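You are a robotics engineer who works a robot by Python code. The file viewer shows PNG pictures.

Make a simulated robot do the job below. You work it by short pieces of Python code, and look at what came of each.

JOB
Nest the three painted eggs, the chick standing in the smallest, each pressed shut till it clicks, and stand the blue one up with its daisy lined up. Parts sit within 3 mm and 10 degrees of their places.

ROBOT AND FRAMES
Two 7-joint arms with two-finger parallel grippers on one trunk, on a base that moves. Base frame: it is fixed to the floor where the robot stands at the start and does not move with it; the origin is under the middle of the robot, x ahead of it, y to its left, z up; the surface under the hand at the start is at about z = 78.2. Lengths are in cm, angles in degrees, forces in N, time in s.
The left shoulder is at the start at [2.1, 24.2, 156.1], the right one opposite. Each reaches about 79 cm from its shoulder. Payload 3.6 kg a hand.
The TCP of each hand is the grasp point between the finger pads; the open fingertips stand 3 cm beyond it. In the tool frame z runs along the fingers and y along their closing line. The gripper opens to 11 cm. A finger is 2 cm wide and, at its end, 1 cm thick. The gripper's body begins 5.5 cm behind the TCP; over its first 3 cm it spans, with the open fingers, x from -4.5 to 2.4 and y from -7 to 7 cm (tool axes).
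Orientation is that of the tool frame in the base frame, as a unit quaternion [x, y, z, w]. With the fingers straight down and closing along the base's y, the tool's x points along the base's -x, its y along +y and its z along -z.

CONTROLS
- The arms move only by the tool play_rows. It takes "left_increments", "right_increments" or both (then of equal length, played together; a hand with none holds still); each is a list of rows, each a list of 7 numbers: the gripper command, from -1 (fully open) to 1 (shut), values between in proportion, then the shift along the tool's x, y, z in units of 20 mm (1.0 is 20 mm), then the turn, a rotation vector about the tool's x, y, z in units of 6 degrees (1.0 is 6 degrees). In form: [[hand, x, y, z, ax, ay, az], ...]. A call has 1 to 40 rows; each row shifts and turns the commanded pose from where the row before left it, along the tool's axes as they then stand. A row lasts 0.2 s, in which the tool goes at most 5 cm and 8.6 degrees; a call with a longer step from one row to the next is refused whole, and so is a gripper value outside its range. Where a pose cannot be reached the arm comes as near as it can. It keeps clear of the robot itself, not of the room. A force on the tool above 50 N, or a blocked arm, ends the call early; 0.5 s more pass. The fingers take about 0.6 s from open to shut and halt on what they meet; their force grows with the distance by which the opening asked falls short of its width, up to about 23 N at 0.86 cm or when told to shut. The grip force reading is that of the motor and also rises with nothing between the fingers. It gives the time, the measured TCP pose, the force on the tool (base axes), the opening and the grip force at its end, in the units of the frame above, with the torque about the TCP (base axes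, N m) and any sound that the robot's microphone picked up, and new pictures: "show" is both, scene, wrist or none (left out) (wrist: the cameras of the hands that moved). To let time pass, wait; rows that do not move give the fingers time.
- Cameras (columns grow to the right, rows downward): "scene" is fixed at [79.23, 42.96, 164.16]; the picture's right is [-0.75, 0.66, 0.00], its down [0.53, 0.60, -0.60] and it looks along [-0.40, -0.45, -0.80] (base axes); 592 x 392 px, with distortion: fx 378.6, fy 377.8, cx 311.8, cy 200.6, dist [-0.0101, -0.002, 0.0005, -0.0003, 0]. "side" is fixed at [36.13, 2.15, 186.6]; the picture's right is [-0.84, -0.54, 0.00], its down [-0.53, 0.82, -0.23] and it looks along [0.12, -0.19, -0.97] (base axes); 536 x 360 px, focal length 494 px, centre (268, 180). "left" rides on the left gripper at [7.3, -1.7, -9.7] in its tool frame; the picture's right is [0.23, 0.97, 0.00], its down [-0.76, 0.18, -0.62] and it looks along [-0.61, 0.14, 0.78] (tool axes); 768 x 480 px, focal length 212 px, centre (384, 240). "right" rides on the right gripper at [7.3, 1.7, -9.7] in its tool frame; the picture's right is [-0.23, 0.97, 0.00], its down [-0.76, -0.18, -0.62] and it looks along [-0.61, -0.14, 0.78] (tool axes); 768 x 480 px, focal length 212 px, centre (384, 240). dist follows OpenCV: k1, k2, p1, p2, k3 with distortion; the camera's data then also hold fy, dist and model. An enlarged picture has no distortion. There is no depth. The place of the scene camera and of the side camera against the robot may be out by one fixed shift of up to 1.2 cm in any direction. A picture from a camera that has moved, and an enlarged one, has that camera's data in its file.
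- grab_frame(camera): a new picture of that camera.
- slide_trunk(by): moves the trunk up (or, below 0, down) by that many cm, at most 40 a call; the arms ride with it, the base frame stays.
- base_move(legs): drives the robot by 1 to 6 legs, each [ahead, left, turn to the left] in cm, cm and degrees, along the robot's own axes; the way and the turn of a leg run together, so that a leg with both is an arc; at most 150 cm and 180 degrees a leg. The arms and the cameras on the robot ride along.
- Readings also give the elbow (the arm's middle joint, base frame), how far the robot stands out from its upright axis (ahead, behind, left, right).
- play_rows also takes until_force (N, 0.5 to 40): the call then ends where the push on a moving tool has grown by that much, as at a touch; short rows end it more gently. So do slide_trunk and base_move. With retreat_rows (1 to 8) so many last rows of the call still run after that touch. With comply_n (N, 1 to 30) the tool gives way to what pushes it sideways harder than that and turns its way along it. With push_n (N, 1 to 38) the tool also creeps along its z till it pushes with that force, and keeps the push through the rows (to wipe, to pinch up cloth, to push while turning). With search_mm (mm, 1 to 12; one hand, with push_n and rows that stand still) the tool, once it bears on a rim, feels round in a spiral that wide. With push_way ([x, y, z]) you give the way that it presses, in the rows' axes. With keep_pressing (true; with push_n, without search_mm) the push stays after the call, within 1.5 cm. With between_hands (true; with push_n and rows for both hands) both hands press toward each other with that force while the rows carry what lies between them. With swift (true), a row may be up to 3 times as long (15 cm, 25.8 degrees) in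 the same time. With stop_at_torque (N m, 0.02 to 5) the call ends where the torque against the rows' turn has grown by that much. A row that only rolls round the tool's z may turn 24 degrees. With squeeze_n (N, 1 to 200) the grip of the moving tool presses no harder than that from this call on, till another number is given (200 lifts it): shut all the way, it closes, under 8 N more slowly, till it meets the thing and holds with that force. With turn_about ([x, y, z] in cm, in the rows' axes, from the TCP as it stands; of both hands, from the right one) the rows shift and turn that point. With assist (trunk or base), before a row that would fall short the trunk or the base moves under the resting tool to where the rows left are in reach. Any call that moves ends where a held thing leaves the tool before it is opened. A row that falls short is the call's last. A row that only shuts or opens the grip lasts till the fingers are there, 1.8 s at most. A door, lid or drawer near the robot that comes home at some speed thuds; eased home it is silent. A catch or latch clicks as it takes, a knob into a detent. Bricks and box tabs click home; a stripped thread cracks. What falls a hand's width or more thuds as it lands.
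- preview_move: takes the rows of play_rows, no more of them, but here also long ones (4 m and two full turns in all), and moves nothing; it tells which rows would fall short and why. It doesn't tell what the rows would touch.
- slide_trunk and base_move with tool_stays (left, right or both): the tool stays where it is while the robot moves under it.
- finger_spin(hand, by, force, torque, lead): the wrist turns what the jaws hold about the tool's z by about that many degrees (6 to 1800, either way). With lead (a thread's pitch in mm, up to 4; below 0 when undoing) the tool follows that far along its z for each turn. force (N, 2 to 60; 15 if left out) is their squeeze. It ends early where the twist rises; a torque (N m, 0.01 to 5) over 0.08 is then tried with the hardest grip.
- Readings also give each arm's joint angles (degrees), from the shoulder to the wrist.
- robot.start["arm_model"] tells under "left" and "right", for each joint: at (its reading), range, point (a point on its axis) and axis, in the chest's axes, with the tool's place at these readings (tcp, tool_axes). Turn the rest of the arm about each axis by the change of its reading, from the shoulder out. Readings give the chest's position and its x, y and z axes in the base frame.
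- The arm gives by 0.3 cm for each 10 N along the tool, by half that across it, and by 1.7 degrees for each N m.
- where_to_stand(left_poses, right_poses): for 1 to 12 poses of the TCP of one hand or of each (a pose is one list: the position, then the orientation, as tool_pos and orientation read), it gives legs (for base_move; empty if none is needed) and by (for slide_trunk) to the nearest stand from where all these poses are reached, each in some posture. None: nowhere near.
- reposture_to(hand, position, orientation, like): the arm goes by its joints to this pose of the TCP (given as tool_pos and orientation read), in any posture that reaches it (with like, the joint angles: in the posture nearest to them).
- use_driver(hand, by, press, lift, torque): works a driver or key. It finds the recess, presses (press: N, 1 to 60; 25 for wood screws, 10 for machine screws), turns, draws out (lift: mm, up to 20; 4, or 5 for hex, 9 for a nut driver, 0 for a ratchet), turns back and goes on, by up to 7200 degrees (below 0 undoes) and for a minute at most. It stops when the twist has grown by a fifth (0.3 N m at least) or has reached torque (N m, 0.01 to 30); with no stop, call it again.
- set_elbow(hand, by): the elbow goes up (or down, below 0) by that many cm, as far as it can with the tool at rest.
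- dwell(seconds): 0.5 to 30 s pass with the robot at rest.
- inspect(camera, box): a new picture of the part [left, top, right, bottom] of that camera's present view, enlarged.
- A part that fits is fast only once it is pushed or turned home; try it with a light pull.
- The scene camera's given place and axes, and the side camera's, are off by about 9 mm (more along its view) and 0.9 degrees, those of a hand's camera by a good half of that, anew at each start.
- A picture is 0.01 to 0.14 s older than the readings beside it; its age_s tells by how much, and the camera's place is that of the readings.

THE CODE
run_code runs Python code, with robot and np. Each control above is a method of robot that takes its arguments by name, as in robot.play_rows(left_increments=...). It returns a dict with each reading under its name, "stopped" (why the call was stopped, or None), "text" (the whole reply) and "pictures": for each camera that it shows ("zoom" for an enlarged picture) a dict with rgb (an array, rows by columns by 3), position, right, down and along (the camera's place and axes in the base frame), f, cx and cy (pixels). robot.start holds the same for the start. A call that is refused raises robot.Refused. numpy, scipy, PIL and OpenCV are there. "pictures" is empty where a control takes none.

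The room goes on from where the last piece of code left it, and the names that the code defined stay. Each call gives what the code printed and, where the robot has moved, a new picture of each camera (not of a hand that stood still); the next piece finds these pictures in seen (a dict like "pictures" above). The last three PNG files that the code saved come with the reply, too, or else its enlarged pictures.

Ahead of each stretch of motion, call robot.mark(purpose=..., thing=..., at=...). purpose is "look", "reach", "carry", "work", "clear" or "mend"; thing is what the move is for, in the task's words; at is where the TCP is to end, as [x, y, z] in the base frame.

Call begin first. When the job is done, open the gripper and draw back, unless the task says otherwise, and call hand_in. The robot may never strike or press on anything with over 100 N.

Request:
begin()

```text
The code runs in /workdir/runs/start0.
time_s: 0.0
left_tool_pos: [36.41, 33.55, 114.15]
left_orientation: [0.0, 1.0, 0.0, 0.0]
left_force: [-0.1, -0.8, -0.1]
left_wrist_torque: [0.01, -0.01, 0.0]
left_gripper_width: 10.99
left_gripper_force: 0.1
left_joint angles: [20.1, 51.6, -39.6, 101.9, 84.1, -103.0, 65.7]
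left_elbow: [11.3, 47.49, 137.17]
right_tool_pos: [40.04, -40.52, 113.1]
right_orientation: [0.0, 1.0, 0.0, 0.0]
right_force: [-0.2, -0.3, 0.7]
right_wrist_torque: [-0.02, -0.04, 0.02]
right_gripper_width: 11.0
right_gripper_force: 0.1
right_joint angles: [20.4, 1.1, 29.7, 86.4, 122.4, 132.0, 100.9]
right_elbow: [15.47, -26.1, 127.62]
trunk travel left (down, up): [-67.4, 8.9]
robot x, y, heading: [-0.39, -0.0, -0.5]
stands out: [45.2, 27.3, 55.3, 47.4]
chest position: [0.05, 0.05, 156.15]
chest axes: [[1.0, 0.0, -0.0023], [0.0, 1.0, 0.0], [0.0023, 0.0, 1.0]]
at 0 s; pictures: scene, right, left, side
```

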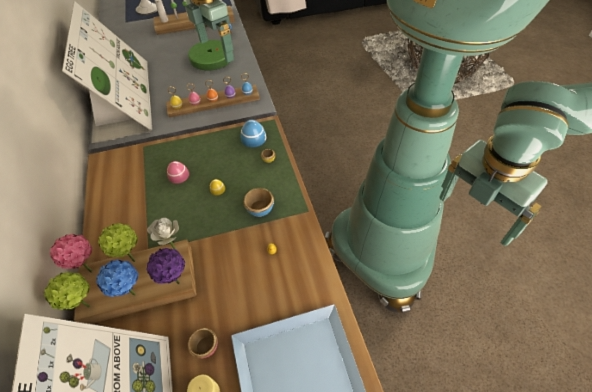

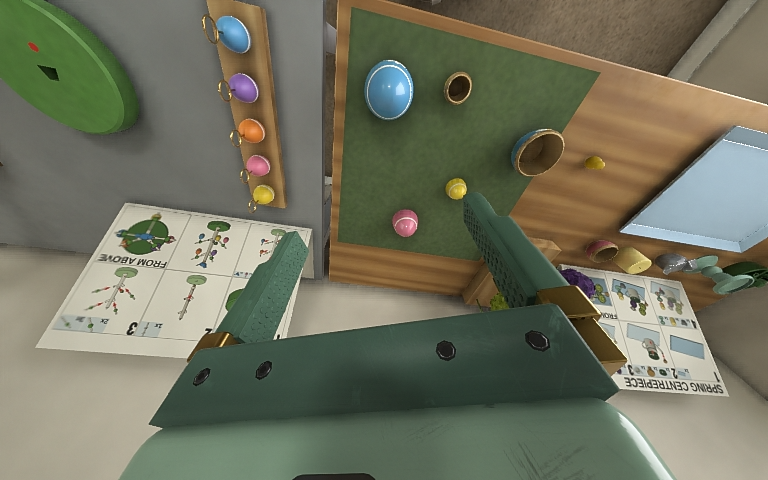

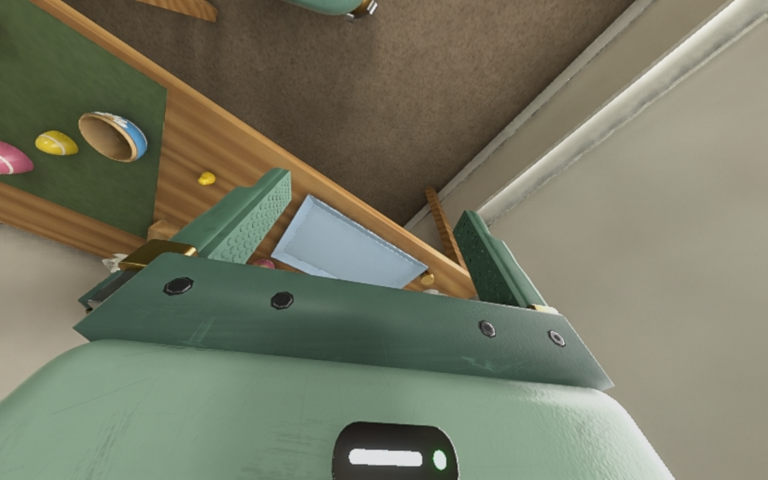

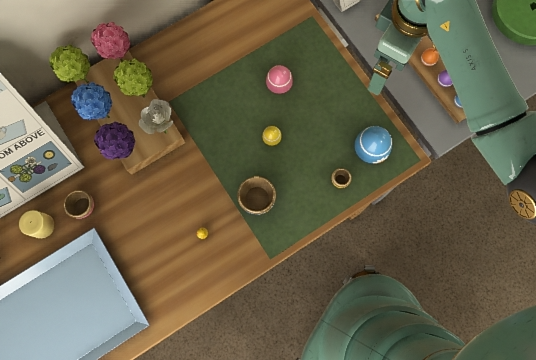

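```python
from PIL import Image
import json
print(robot.start.keys())
print(robot.start['text'] if 'text' in robot.start else '')
print(robot.start['arm_model'])
for k,v in robot.start['pictures'].items():
    print(k,{a:b for a,b in v.items() if a!='rgb'})
r=robot.inspect(camera='side',box=[180,40,420,270])
r=robot.inspect(camera='scene',box=[140,100,320,270])
r=robot.inspect(camera='side',box=[0,150,150,260])
```

```text
dict_keys(['stopped', 'text', 'time_s', 'left_tool_pos', 'left_orientation', 'left_force', 'left_wrist_torque', 'left_gripper_width', 'left_gripper_force', 'left_joint angles', 'left_elbow', 'right_tool_pos', 'right_orientation', 'right_force', 'right_wrist_torque', 'right_gripper_width', 'right_gripper_force', 'right_joint angles', 'right_elbow', 'trunk travel left (down, up)', 'robot x, y, heading', 'stands out', 'chest position', 'chest axes', 'pictures', 'arm_model'])
time_s: 0.0
left_tool_pos: [36.41, 33.55, 114.15]
left_orientation: [0.0, 1.0, 0.0, 0.0]
left_force: [-0.1, -0.8, -0.1]
left_wrist_torque: [0.01, -0.01, 0.0]
left_gripper_width: 10.99
left_gripper_force: 0.1
left_joint angles: [20.1, 51.6, -39.6, 101.9, 84.1, -103.0, 65.7]
left_elbow: [11.3, 47.49, 137.17]
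right_tool_pos: [40.04, -40.52, 113.1]
right_orientation: [0.0, 1.0, 0.0, 0.0]
right_force: [-0.2, -0.3, 0.7]
right_wrist_torque: [-0.02, -0.04, 0.02]
right_gripper_width: 11.0
right_gripper_force: 0.1
right_joint angles: [20.4, 1.1, 29.7, 86.4, 122.4, 132.0, 100.9]
right_elbow: [15.47, -26.1, 127.62]
trunk travel left (down, up): [-67.4, 8.9]
robot x, y, heading: [-0.39, -0.0, -0.5]
stands out: [45.2, 27.3, 55.3, 47.4]
chest position: [0.05, 0.05, 156.15]
chest axes: [[1.0, 0.0, -0.0023], [0.0, 1.0, 0.0], [0.0023, 0.0, 1.0]]
{'left': {'at': [20.06, 51.57, -39.6, 101.94, 84.13, -103.04, 65.7], 'range': [[-66.0, 170.0], [-23.0, 147.0], [-147.0, 147.0], [2.0, 144.0], [-164.0, 164.0], [-164.0, 164.0], [-172.0, 172.0]], 'point': [[1.95, 17.36, 0.03], [1.95, 24.16, 0.03], [3.95, 31.5, -5.44], [11.22, 47.45, -18.78], [20.03, 44.38, -21.3], [36.32, 33.61, -22.86], [36.33, 33.61, -28.36]], 'axis': [[0.0, -1.0, 0.0], [0.9393, 0.0, 0.3432], [-0.2134, -0.7833, 0.5838], [-0.3915, -0.4789, -0.7857], [-0.8316, 0.5497, 0.0793], [-0.7899, -0.357, 0.4986], [-0.002, 0.0, 1.0]], 'slides': [False, False, False, False, False, False, False], 'tcp': [36.35, 33.61, -41.86], 'tool_axes': [[-1.0, -0.0008, -0.002], [-0.0008, 1.0, 0.0], [0.002, 0.0, -1.0]]}, 'right': {'at': [20.41, 1.12, 29.67, 86.45, 122.42, 132.01, 100.9], 'range': [[-66.0, 170.0], [-23.0, 147.0], [-147.0, 147.0], [2.0, 144.0], [-164.0, 164.0], [-164.0, 164.0], [-172.0, 172.0]], 'point': [[1.95, -17.38, 0.02], [1.95, -24.18, 0.02], [5.22, -24.36, -8.74], [15.21, -26.23, -28.3], [23.73, -30.76, -28.74], [40.0, -40.46, -23.77], [40.02, -40.46, -29.27]], 'axis': [[0.0, -1.0, 0.0], [-0.9371, 0.0, -0.3491], [0.349, -0.0195, -0.9369], [-0.4698, -0.8687, -0.1569], [0.8309, -0.4952, 0.2537], [0.8516, 0.1638, -0.4979], [0.0026, 0.0003, -1.0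]], 'slides': [False, False, False, False, False, False, False], 'tcp': [40.05, -40.46, -42.77], 'tool_axes': [[-1.0, 0.0001, -0.0026], [0.0001, 1.0, 0.0003], [0.0026, 0.0003, -1.0]]}}
scene {'position': array([ 79.23,  42.96, 164.16]), 'right': array([-0.7513,  0.66  ,  0.    ]), 'down': array([ 0.5269,  0.5999, -0.6021]), 'along': array([-0.3974, -0.4523, -0.7984]), 'f': 378.6, 'cx': 311.8, 'cy': 200.6, 'fy': 377.8, 'dist': array([-0.0101, -0.002 ,  0.0005, -0.0003,  0.    ]), 'model': 'radial', 'age_s': 0.089}
right {'position': array([ 32.82, -38.81, 122.82]), 'right': array([ 2.275e-01,  9.738e-01, -1.000e-04]), 'down': array([ 0.7606, -0.1776,  0.6244]), 'along': array([ 0.608 , -0.1421, -0.781 ]), 'f': 211.8, 'cx': 384.0, 'cy': 240.0, 'age_s': 0.023}
left {'position': array([ 29.11,  31.98, 123.79]), 'right': array([-2.275e-01,  9.738e-01,  4.000e-04]), 'down': array([0.7615, 0.1777, 0.6232]), 'along': array([ 0.6068,  0.1421, -0.782 ]), 'f': 211.8, 'cx': 384.0, 'cy': 240.0, 'age_s': 0.022}
side {'position': array([ 36.13,   2.15, 186.6 ]), 'right': array([-0.8418, -0.5397,  0.    ]), 'down': array([-0.5252,  0.8192, -0.2303]), 'along': array([ 0.1243, -0.1939, -0.9731]), 'f': 494.5, 'cx': 268.0, 'cy': 180.0, 'age_s': 0.086}
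at 0 s; pictures: 002_zoom.png, 003_zoom.png, 004_zoom.png
```

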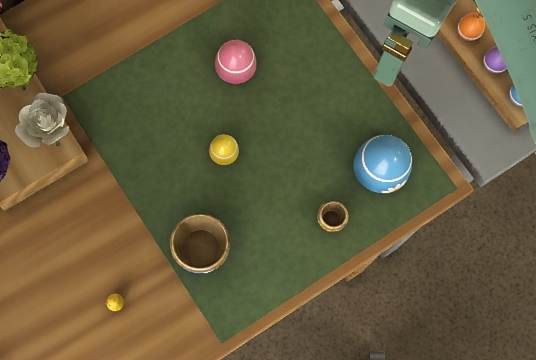

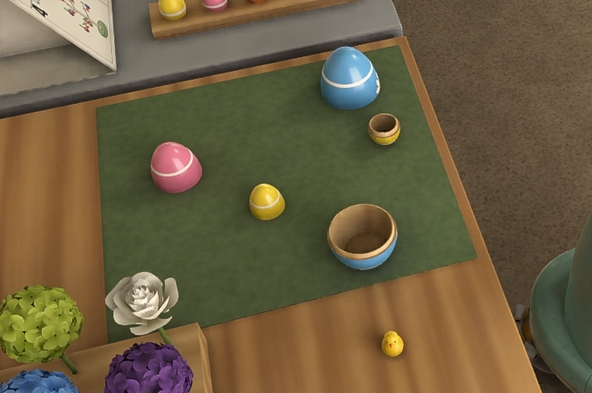

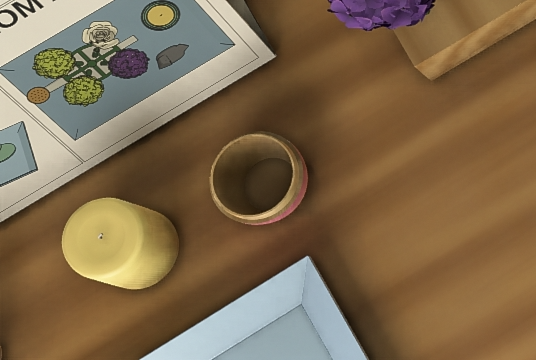

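```python
import cv2
Z={}
def zoom(cam,cx,cy,half=30,name=None):
    W,H={'side':(536,360),'scene':(592,392),'left':(768,480),'right':(768,480)}[cam]
    hw=half*W/H
    box=[cx-hw,cy-half,cx+hw,cy+half]
    box=[int(round(b)) for b in box]
    r=robot.inspect(camera=cam,box=box)
    p=r['pictures']['zoom']
    if name: Z[name]=p
    return p
def sheet(ps,fn,cols=2):
    ims=[p['rgb'] if isinstance(p,dict) else p for p in ps]
    h=max(i.shape[0] for i in ims); w=max(i.shape[1] for i in ims)
    rows=(len(ims)+cols-1)//cols
    S=np.zeros((h*rows,w*cols,3),np.uint8)
    for k,i in enumerate(ims):
        S[(k//cols)*h:(k//cols)*h+i.shape[0],(k%cols)*w:(k%cols)*w+i.shape[1]]=i
    Image.fromarray(S).save(fn)
side={'bb':(257,195),'bt':(374,144),'pb':(79,205),'pt':(280,79),'yb':(341,178),'yt':(272,135),'ch':(202,233)}
scene={'bb':(259,202),'bt':(253,134),'pb':(202,344),'pt':(177,172),'yb':(268,156),'yt':(217,187),'ch':(272,249)}
right={'bb':(538,153),'bt':(389,90),'pb':(601,251),'pt':(405,222),'yb':(458,88),'yt':(456,188),'ch':(595,163)}
for cam,d in (('side',side),('scene',scene),('right',right)):
    ps=[zoom(cam,*v,half=(40 if cam=='right' else 30),name=cam+'_'+k) for k,v in d.items()]
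    sheet(ps,cam+'_sheet.png',3)
print({a:b for a,b in Z['side_bb'].items() if a!='rgb'},Z['side_bb']['rgb'].shape)
```

```text
{'position': array([ 36.13,   2.15, 186.6 ]), 'right': array([-0.8418, -0.5397,  0.    ]), 'down': array([-0.5252,  0.8192, -0.2303]), 'along': array([ 0.1243, -0.1939, -0.9731]), 'f': 2945.3, 'cx': 333.5, 'cy': 90.7, 'age_s': 0.086} (360, 536, 3)
at 0 s; pictures: side_sheet.png, scene_sheet.png
```

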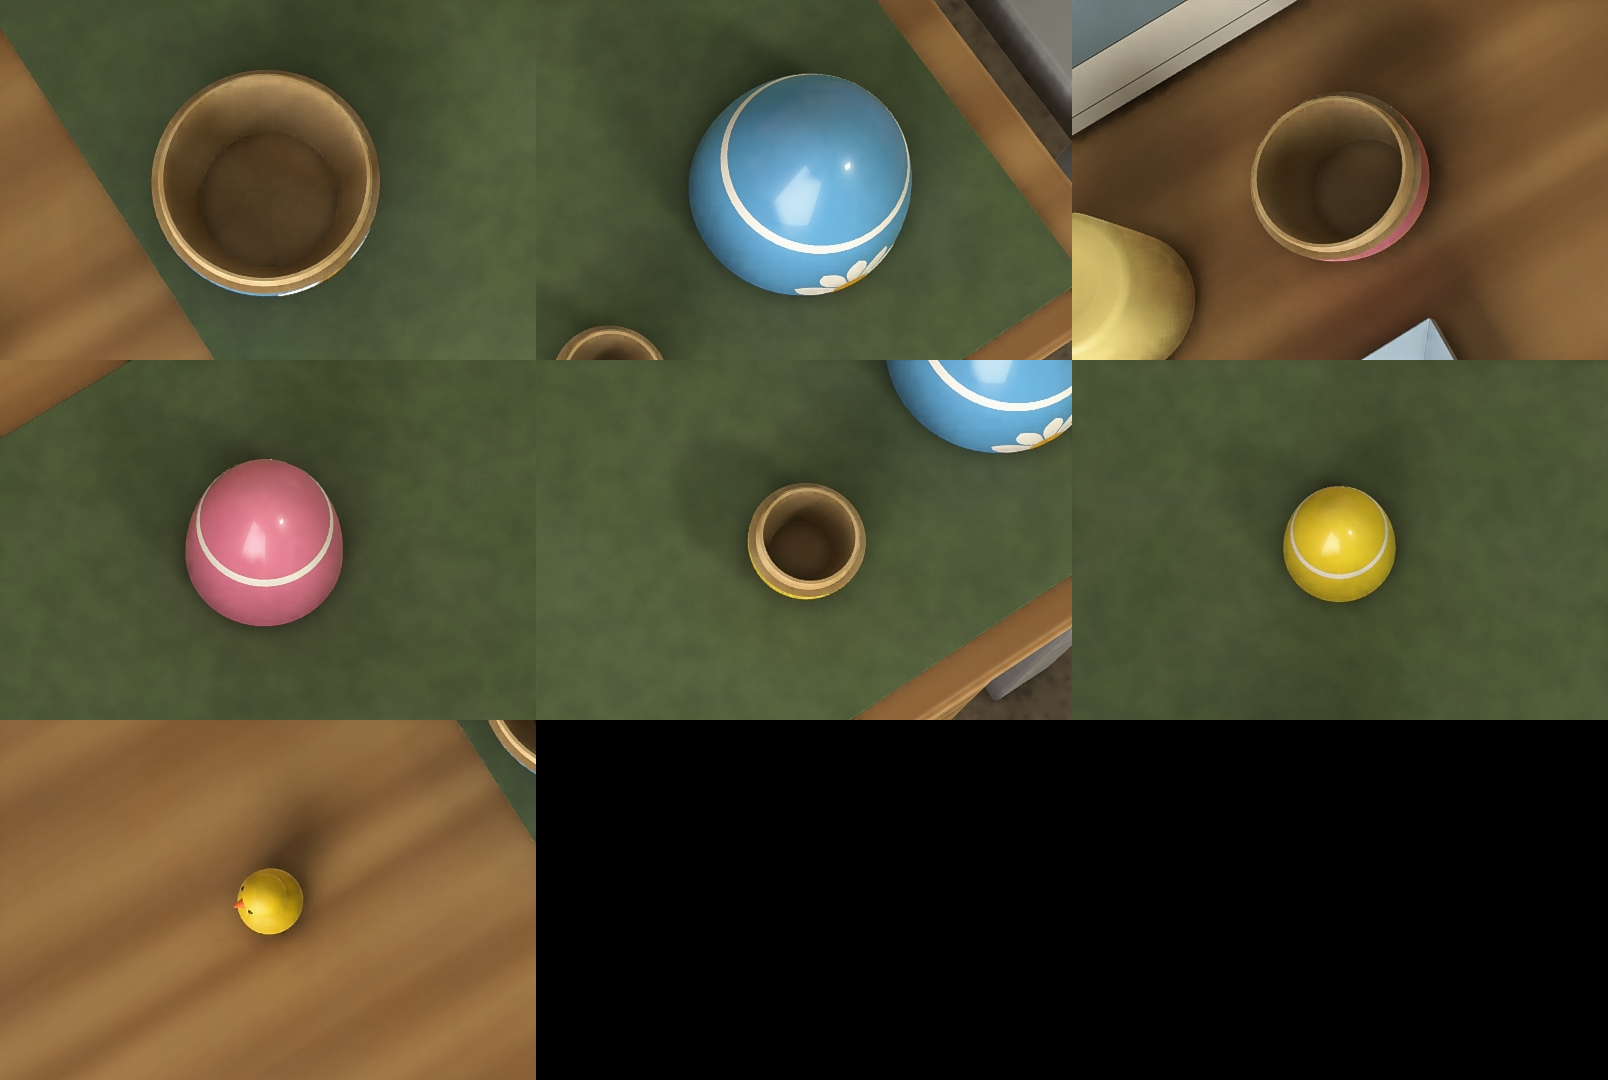

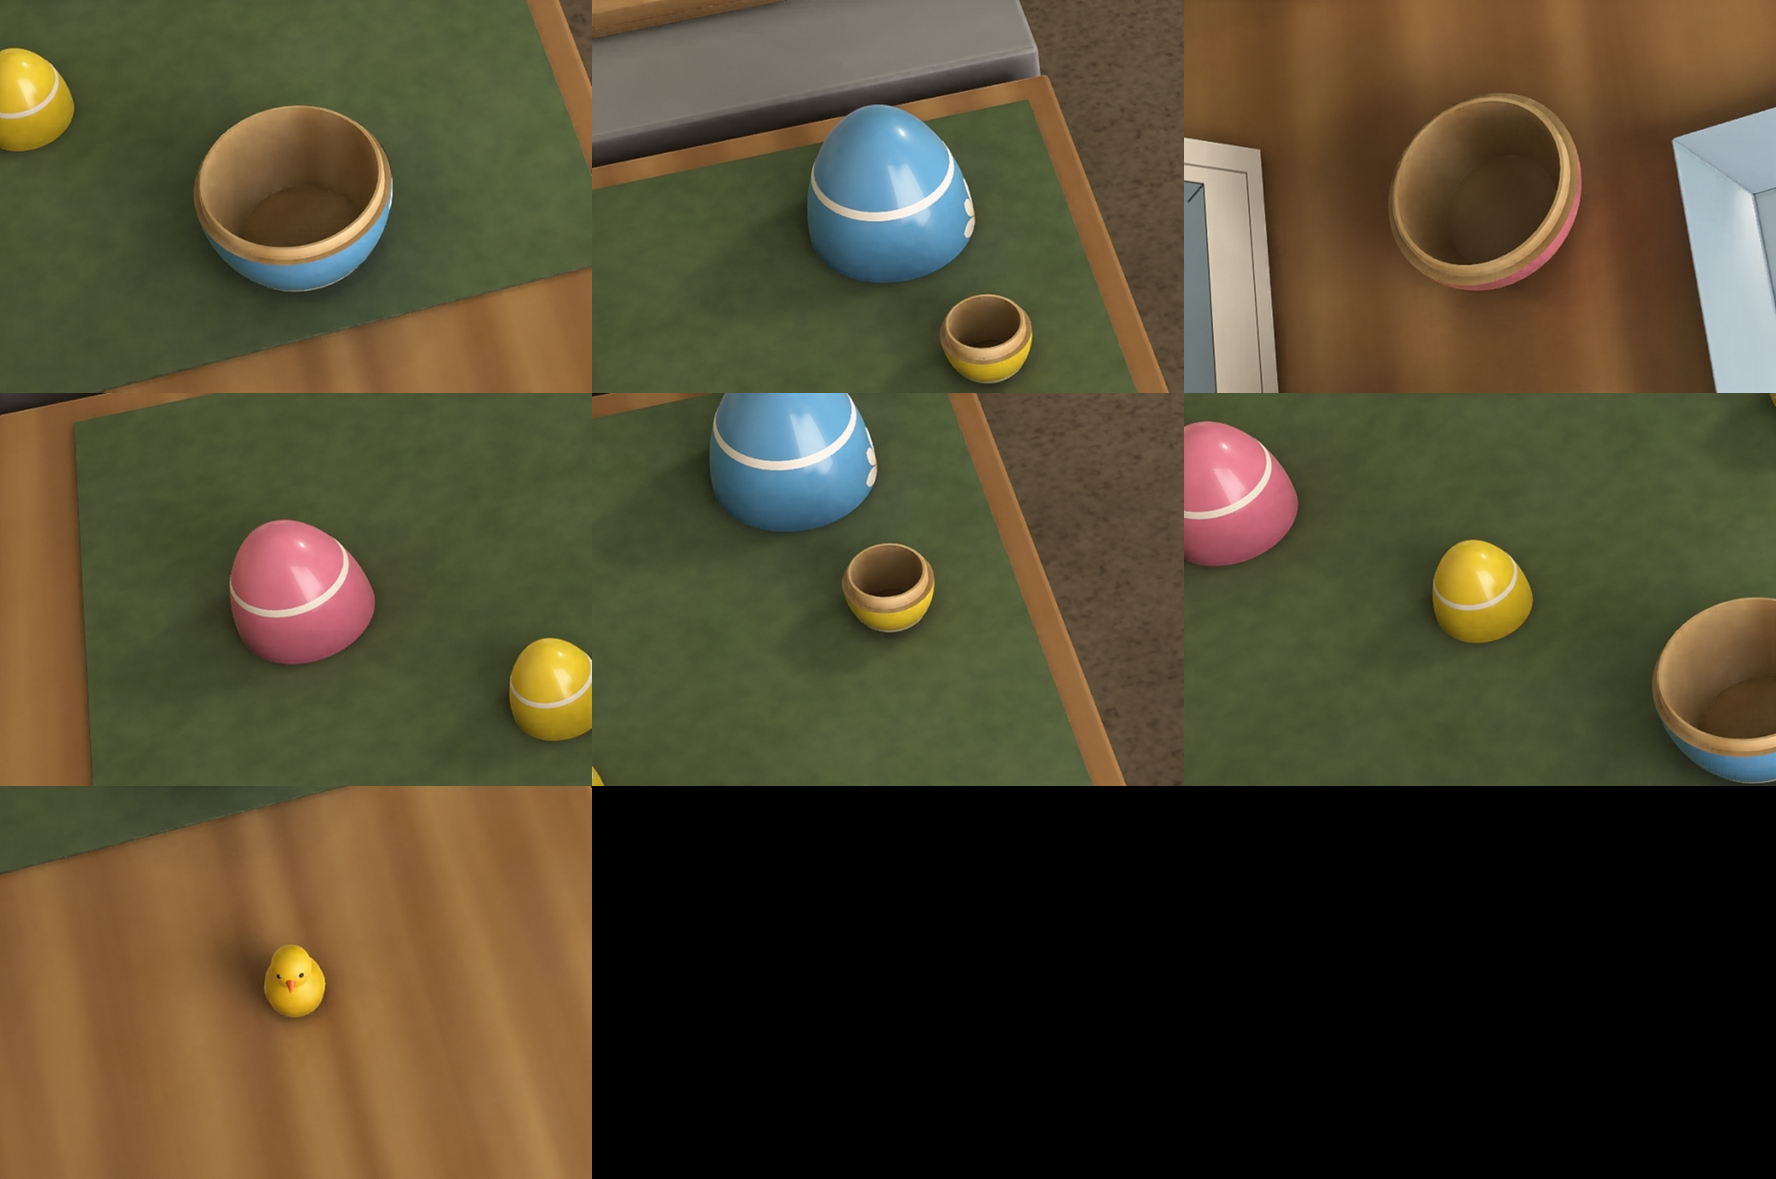

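```python
import os
print(os.listdir('.'))
left={'bb':(112,137),'yt':(56,143),'ch':(207,179),'pt':(10,158)}
ps=[zoom('left',max(v[0],64),v[1],half=40,name='left_'+k) for k,v in left.items()]
sheet(ps,'left_sheet.png',2)
sheet([Z['right_'+k] for k in ['bb','bt','pb','pt']],'r1.png',2)
sheet([Z['right_'+k] for k in ['yb','yt','ch']],'r2.png',2)
```

```text
['now.json', '.link', 'scene_sheet.png', 'right_sheet.png', '.new', '.mark', '.shown', 'printed.txt', 'pics', 'side_sheet.png']
at 0 s; pictures: left_sheet.png, r1.png, r2.png
```

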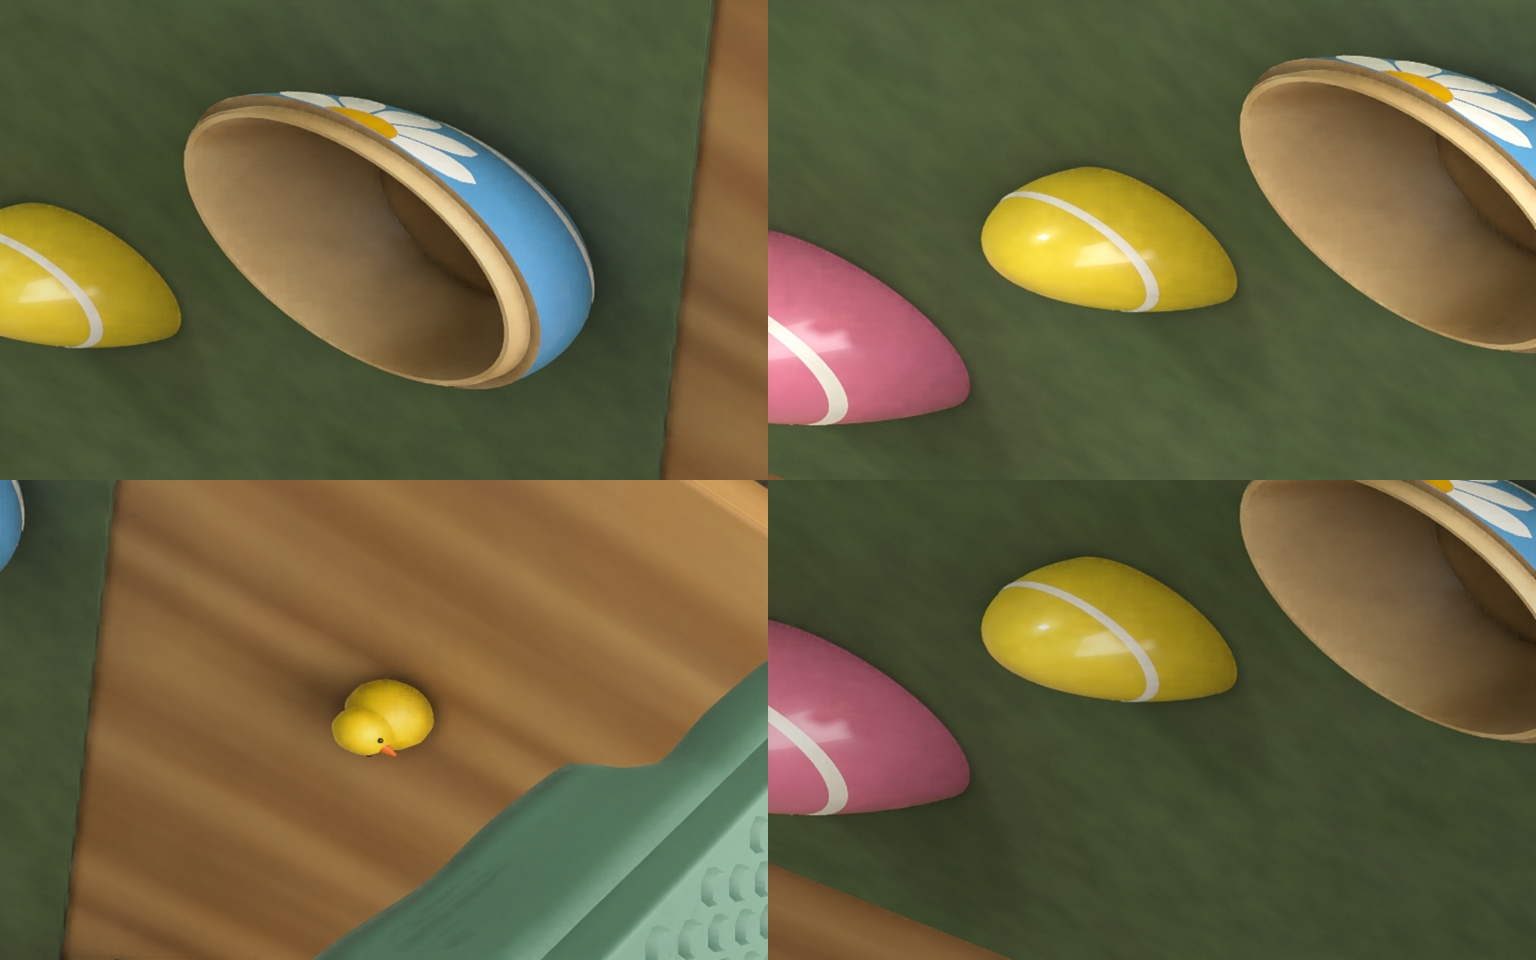

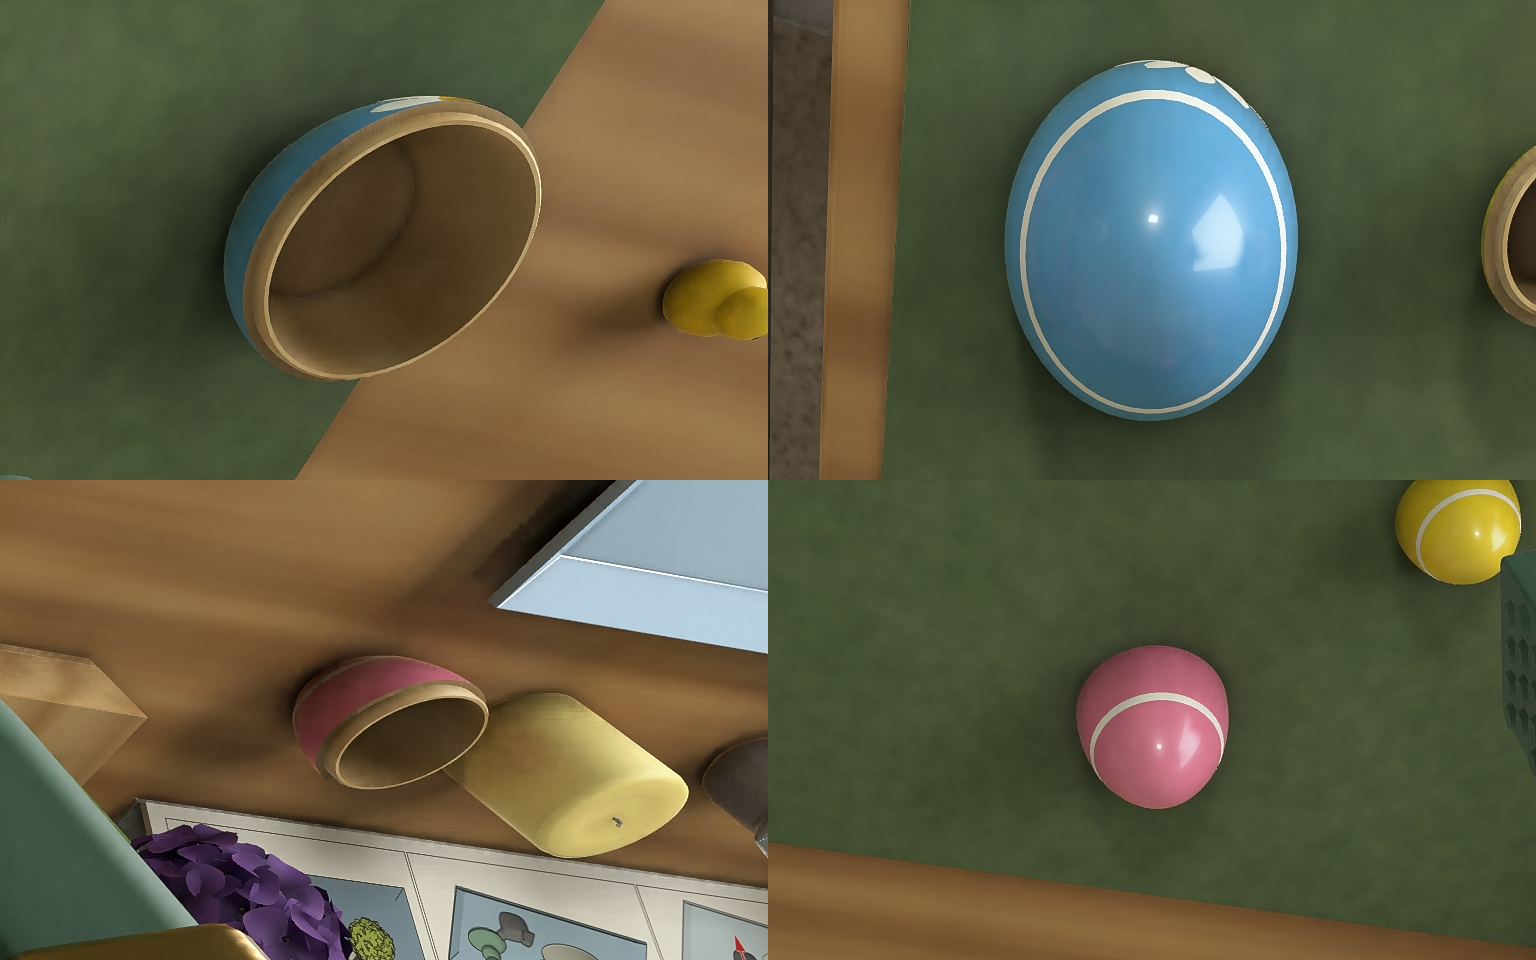

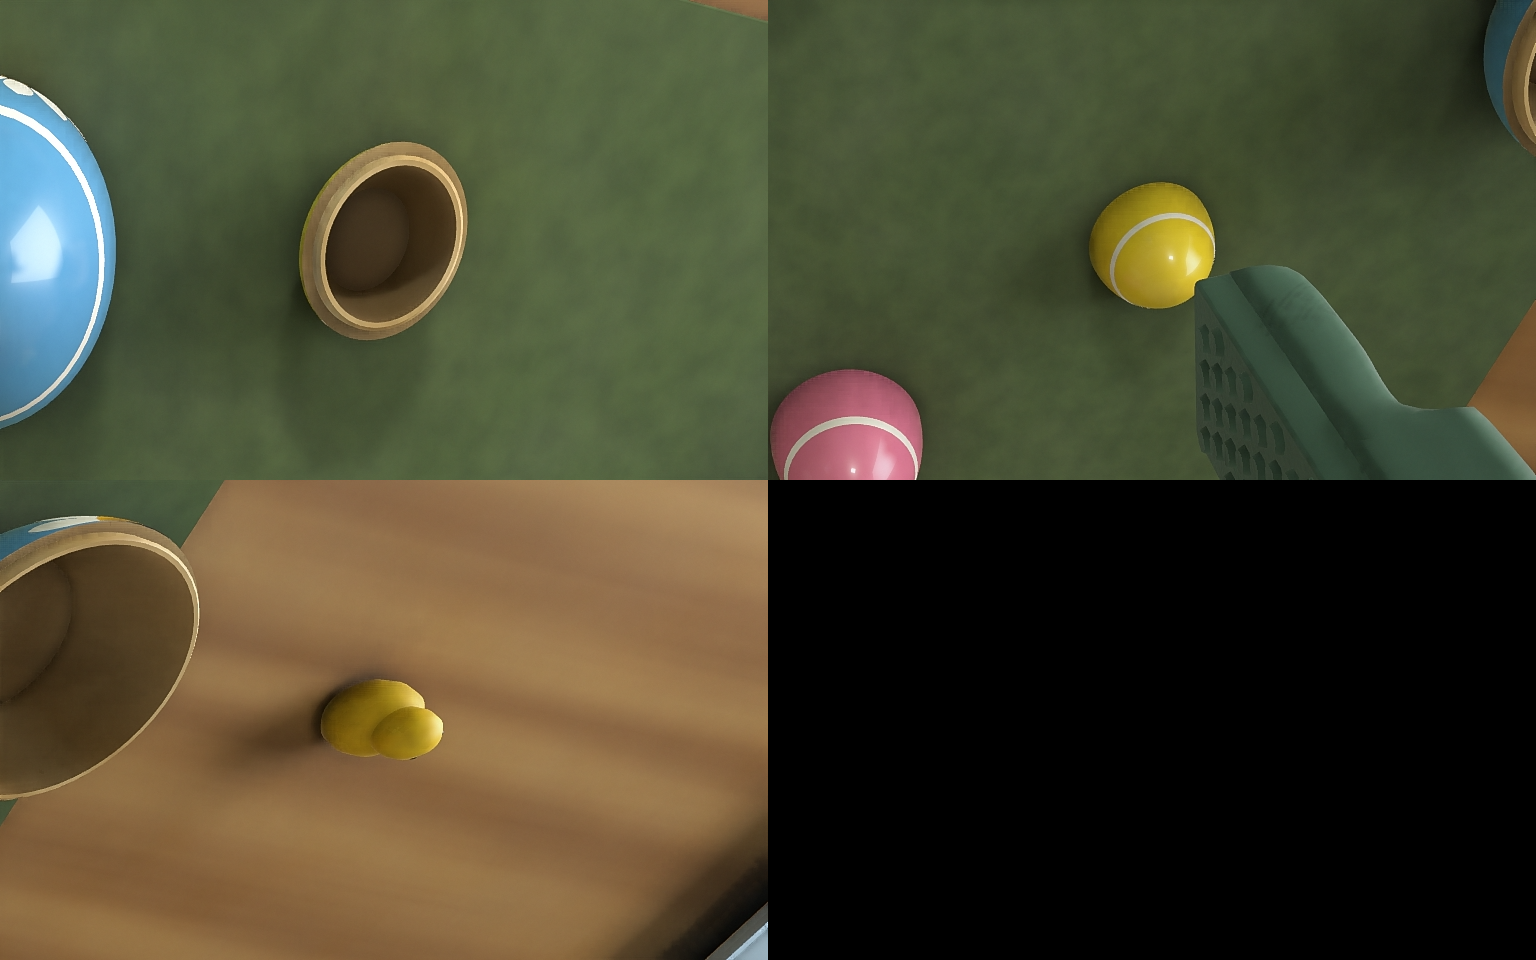

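```python
from scipy.spatial.transform import Rotation as Rot
from scipy.optimize import least_squares
np.set_printoptions(precision=2,suppress=True,linewidth=160)
def ray(p,u,v):
    d=p['along']+p['right']*(u-p['cx'])/p['f']+p['down']*(v-p['cy'])/p.get('fy',p['f'])
    return np.array(p['position'],float),d/np.linalg.norm(d)
def tri(obs):
    A=np.zeros((3,3));b=np.zeros(3);rs=[ray(*o) for o in obs]
    for o,d in rs:
        M=np.eye(3)-np.outer(d,d);A+=M;b+=M@o
    X=np.linalg.solve(A,b)
    return X,[np.linalg.norm(np.cross(X-o,d)) for o,d in rs]
def onz(p,u,v,z):
    o,d=ray(p,u,v);return o+d*(z-o[2])/d[2]
print('bb',tri([(Z['side_bb'],265,176),(Z['scene_bb'],292,177),(Z['right_bb'],402,250),(Z['left_bb'],345,248)]))
print('pb',tri([(Z['side_pb'],1330-1072,171),(Z['scene_pb'],1481-1184,184),(Z['right_pb'],412,741-480)]))
print('yb',tri([(Z['side_yb'],809-536,536-360),(Z['scene_yb'],889-592,571-393),(Z['right_yb'],391,244)]))
print('ch',tri([(Z['side_ch'],264,896-720),(Z['scene_ch'],292,967-786),(Z['right_ch'],408,733-480),(Z['left_ch'],360,732-480)]))
print('bt',tri([(Z['side_bt'],815-536,160),(Z['scene_bt'],883-592,168),(Z['right_bt'],1153-768,252)]))
print('pt',tri([(Z['side_pt'],265,522-360),(Z['scene_pt'],289,572-393),(Z['right_pt'],1158-768,750-480)]))
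print('yt',tri([(Z['side_yt'],1339-1072,532-360),(Z['scene_yt'],1475-1184,577-393),(Z['right_yt'],1163-768,262)]))
for k in Z: print(k,Z[k]['f'],Z[k]['cx'],Z[k]['cy'],Z[k].get('fy'),Z[k]['rgb'].shape)
lm={'side':{'m1':(271,259),'m2':(419,160),'m3':(315,17),'m4':(170,101),'t1':(95,230),'t2':(148,326)},
'scene':{'m1':(307,212),'m2':(273,118),'m3':(144,147),'m4':(149,248),'t1':(232,335),'t2':(333,307)},
'right':{'m1':(600,72),'m2':(352,8),'m3':(338,241),'t1':(620,231),'t2':(735,127)},
'left':{'m1':(166,89),'t1':(272,256),'t2':(309,195)}}
out=[]
for cam,d in lm.items():
    ps=[zoom(cam,min(max(v[0],64),704) if cam in('left','right') else v[0],max(v[1],40),half=(40 if cam in('left','right') else 30),name=cam+'_'+k) for k,v in d.items()]
    out.append(ps)
sheet(out[0],'a.png',3);sheet(out[1],'b.png',3)
```

```text
bb (array([ 49.76, -13.89,  83.19]), [np.float64(0.5958169056511613), np.float64(1.0706218607860565), np.float64(1.0160322799582477), np.float64(0.3680684394260593)])
pb (array([81.19,  8.46, 82.21]), [np.float64(0.6765058276633279), np.float64(1.0387562339952716), np.float64(0.6966471189236195)])
yb (array([ 36.61, -27.43,  81.15]), [np.float64(0.7367700605780907), np.float64(1.1817121422475194), np.float64(1.1499279671826188)])
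ch (array([55.58, -0.95, 81.04]), [np.float64(0.57293310896337), np.float64(1.0895726832489276), np.float64(0.925588937773894), np.float64(0.19234461667631172)])
bt (array([ 34.49, -38.44,  81.92]), [np.float64(0.7181208694237774), np.float64(1.1816147894481432), np.float64(1.1008840323248745)])
pt (array([ 60.77, -40.01,  81.9 ]), [np.float64(0.7475077408889481), np.float64(1.3306540760926633), np.float64(1.0686739968912795)])
yt (array([ 55.  , -27.79,  80.79]), [np.float64(0.6836912719421271), np.float64(1.239628169598681), np.float64(1.0971780477698776)])
side_bb 2945.3 333.5 90.7 None (360, 536, 3)
side_bt 2945.3 -363.3 394.4 None (360, 536, 3)
side_pb 2945.3 1393.6 31.1 None (360, 536, 3)
side_pt 2945.3 196.5 781.5 None (360, 536, 3)
side_yb 2945.3 -166.8 191.9 None (360, 536, 3)
side_yt 2945.3 244.2 448.0 None (360, 536, 3)
side_ch 2945.3 661.1 -135.6 None (360, 536, 3)
scene_bb 2471.8 640.8 187.2 None (393, 592, 3)
scene_bt 2464.7 679.2 631.4 None (393, 592, 3)
scene_pb 2450.6 1008.6 -735.9 None (393, 592, 3)
scene_pt 2464.7 1174.9 383.4 None (393, 592, 3)
scene_yb 2464.7 581.3 487.5 None (393, 592, 3)
scene_yt 2468.2 914.8 285.4 None (393, 592, 3)
scene_ch 2468.2 555.5 -120.0 None (393, 592, 3)
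right_bb 1270.7 -540.0 762.0 None (480, 768, 3)
right_bt 1270.7 354.0 1140.0 None (480, 768, 3)
right_pb 1270.7 -918.0 174.0 None (480, 768, 3)
right_pt 1270.7 258.0 348.0 None (480, 768, 3)
right_yb 1270.7 -60.0 1152.0 None (480, 768, 3)
right_yt 1270.7 -48.0 552.0 None (480, 768, 3)
right_ch 1270.7 -882.0 702.0 None (480, 768, 3)
left_bb 1270.7 2016.0 858.0 None (480, 768, 3)
left_yt 1270.7 2304.0 822.0 None (480, 768, 3)
left_ch 1270.7 1446.0 606.0 None (480, 768, 3)
left_pt 1270.7 2304.0 732.0 None (480, 768, 3)
at 0 s; pictures: a.png, b.png
```

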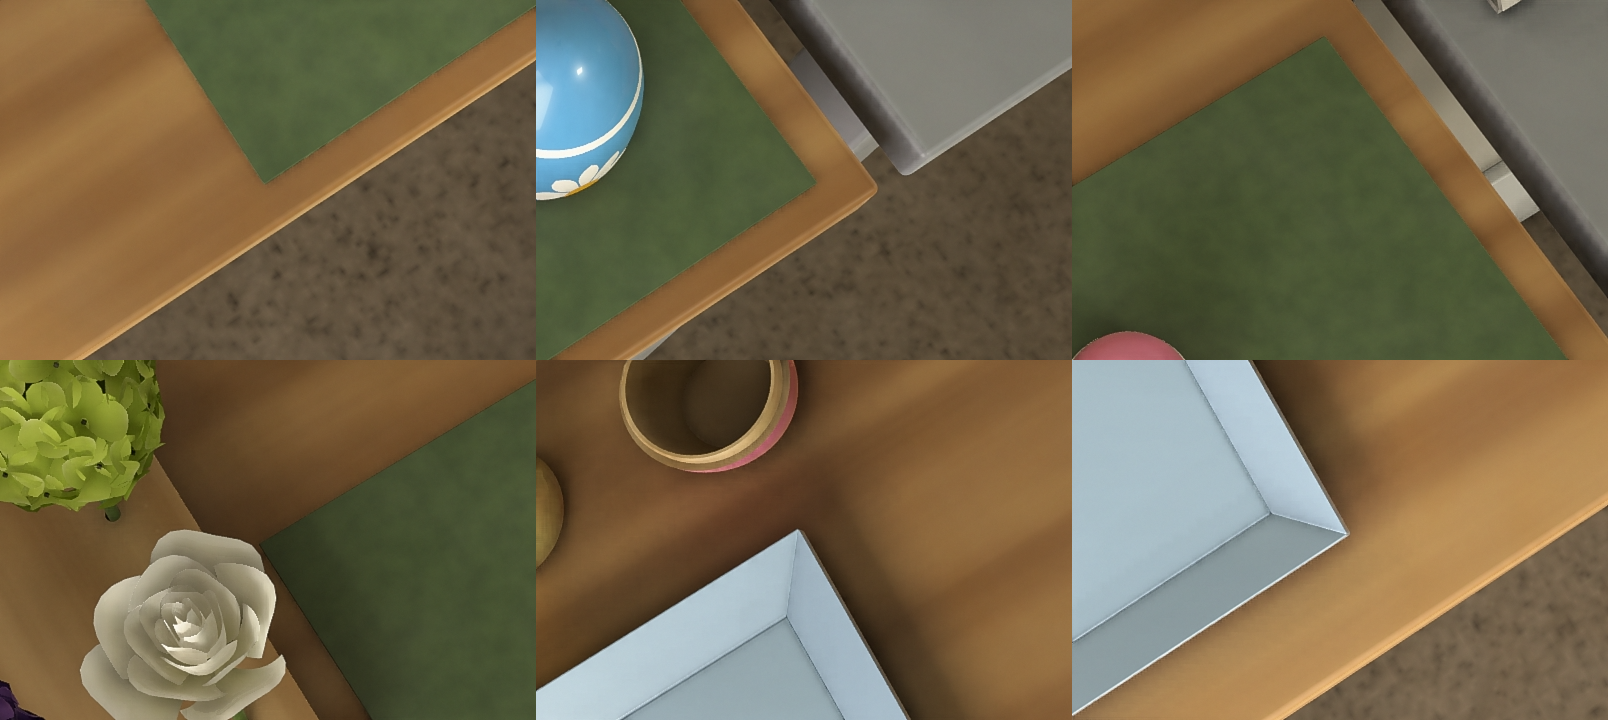

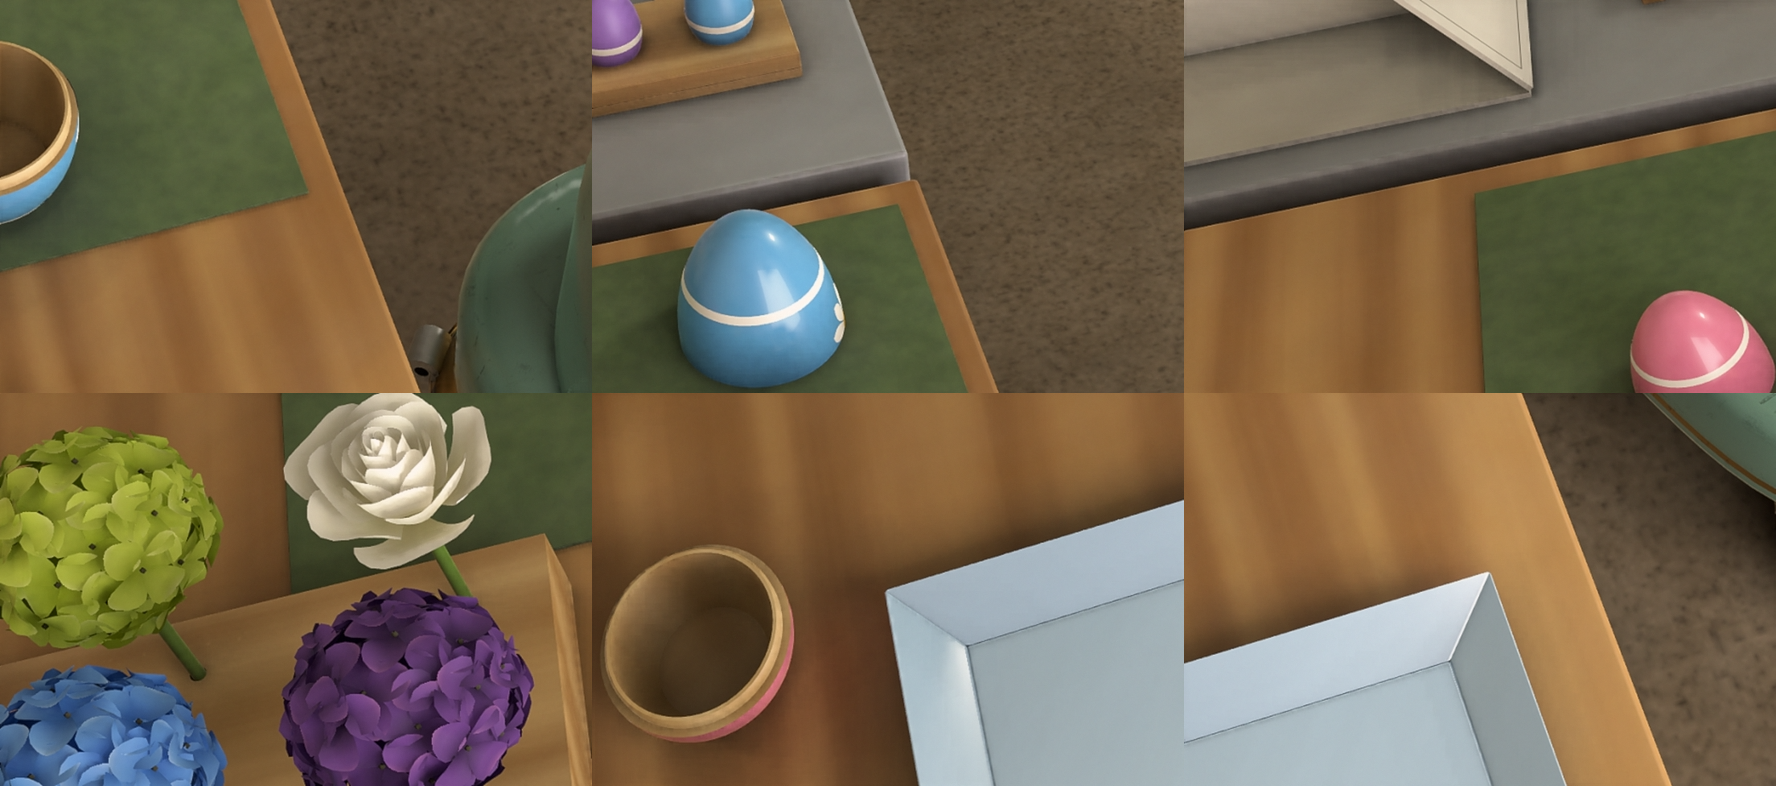

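```python
sheet([Z['right_'+k] for k in ['m1','m2','m3','t1']],'a.png',2)
sheet([Z['right_t2']]+[Z['left_'+k] for k in ['m1','t1','t2']],'b.png',2)
ps=[zoom('right',280,260,40,'right_fa'),zoom('right',490,220,40,'right_fb'),zoom('left',270,200,40,'left_fa'),zoom('left',485,240,40,'left_fb')]
sheet(ps,'c.png',2)
```

```text
at 0 s; pictures: a.png, b.png, c.png
```

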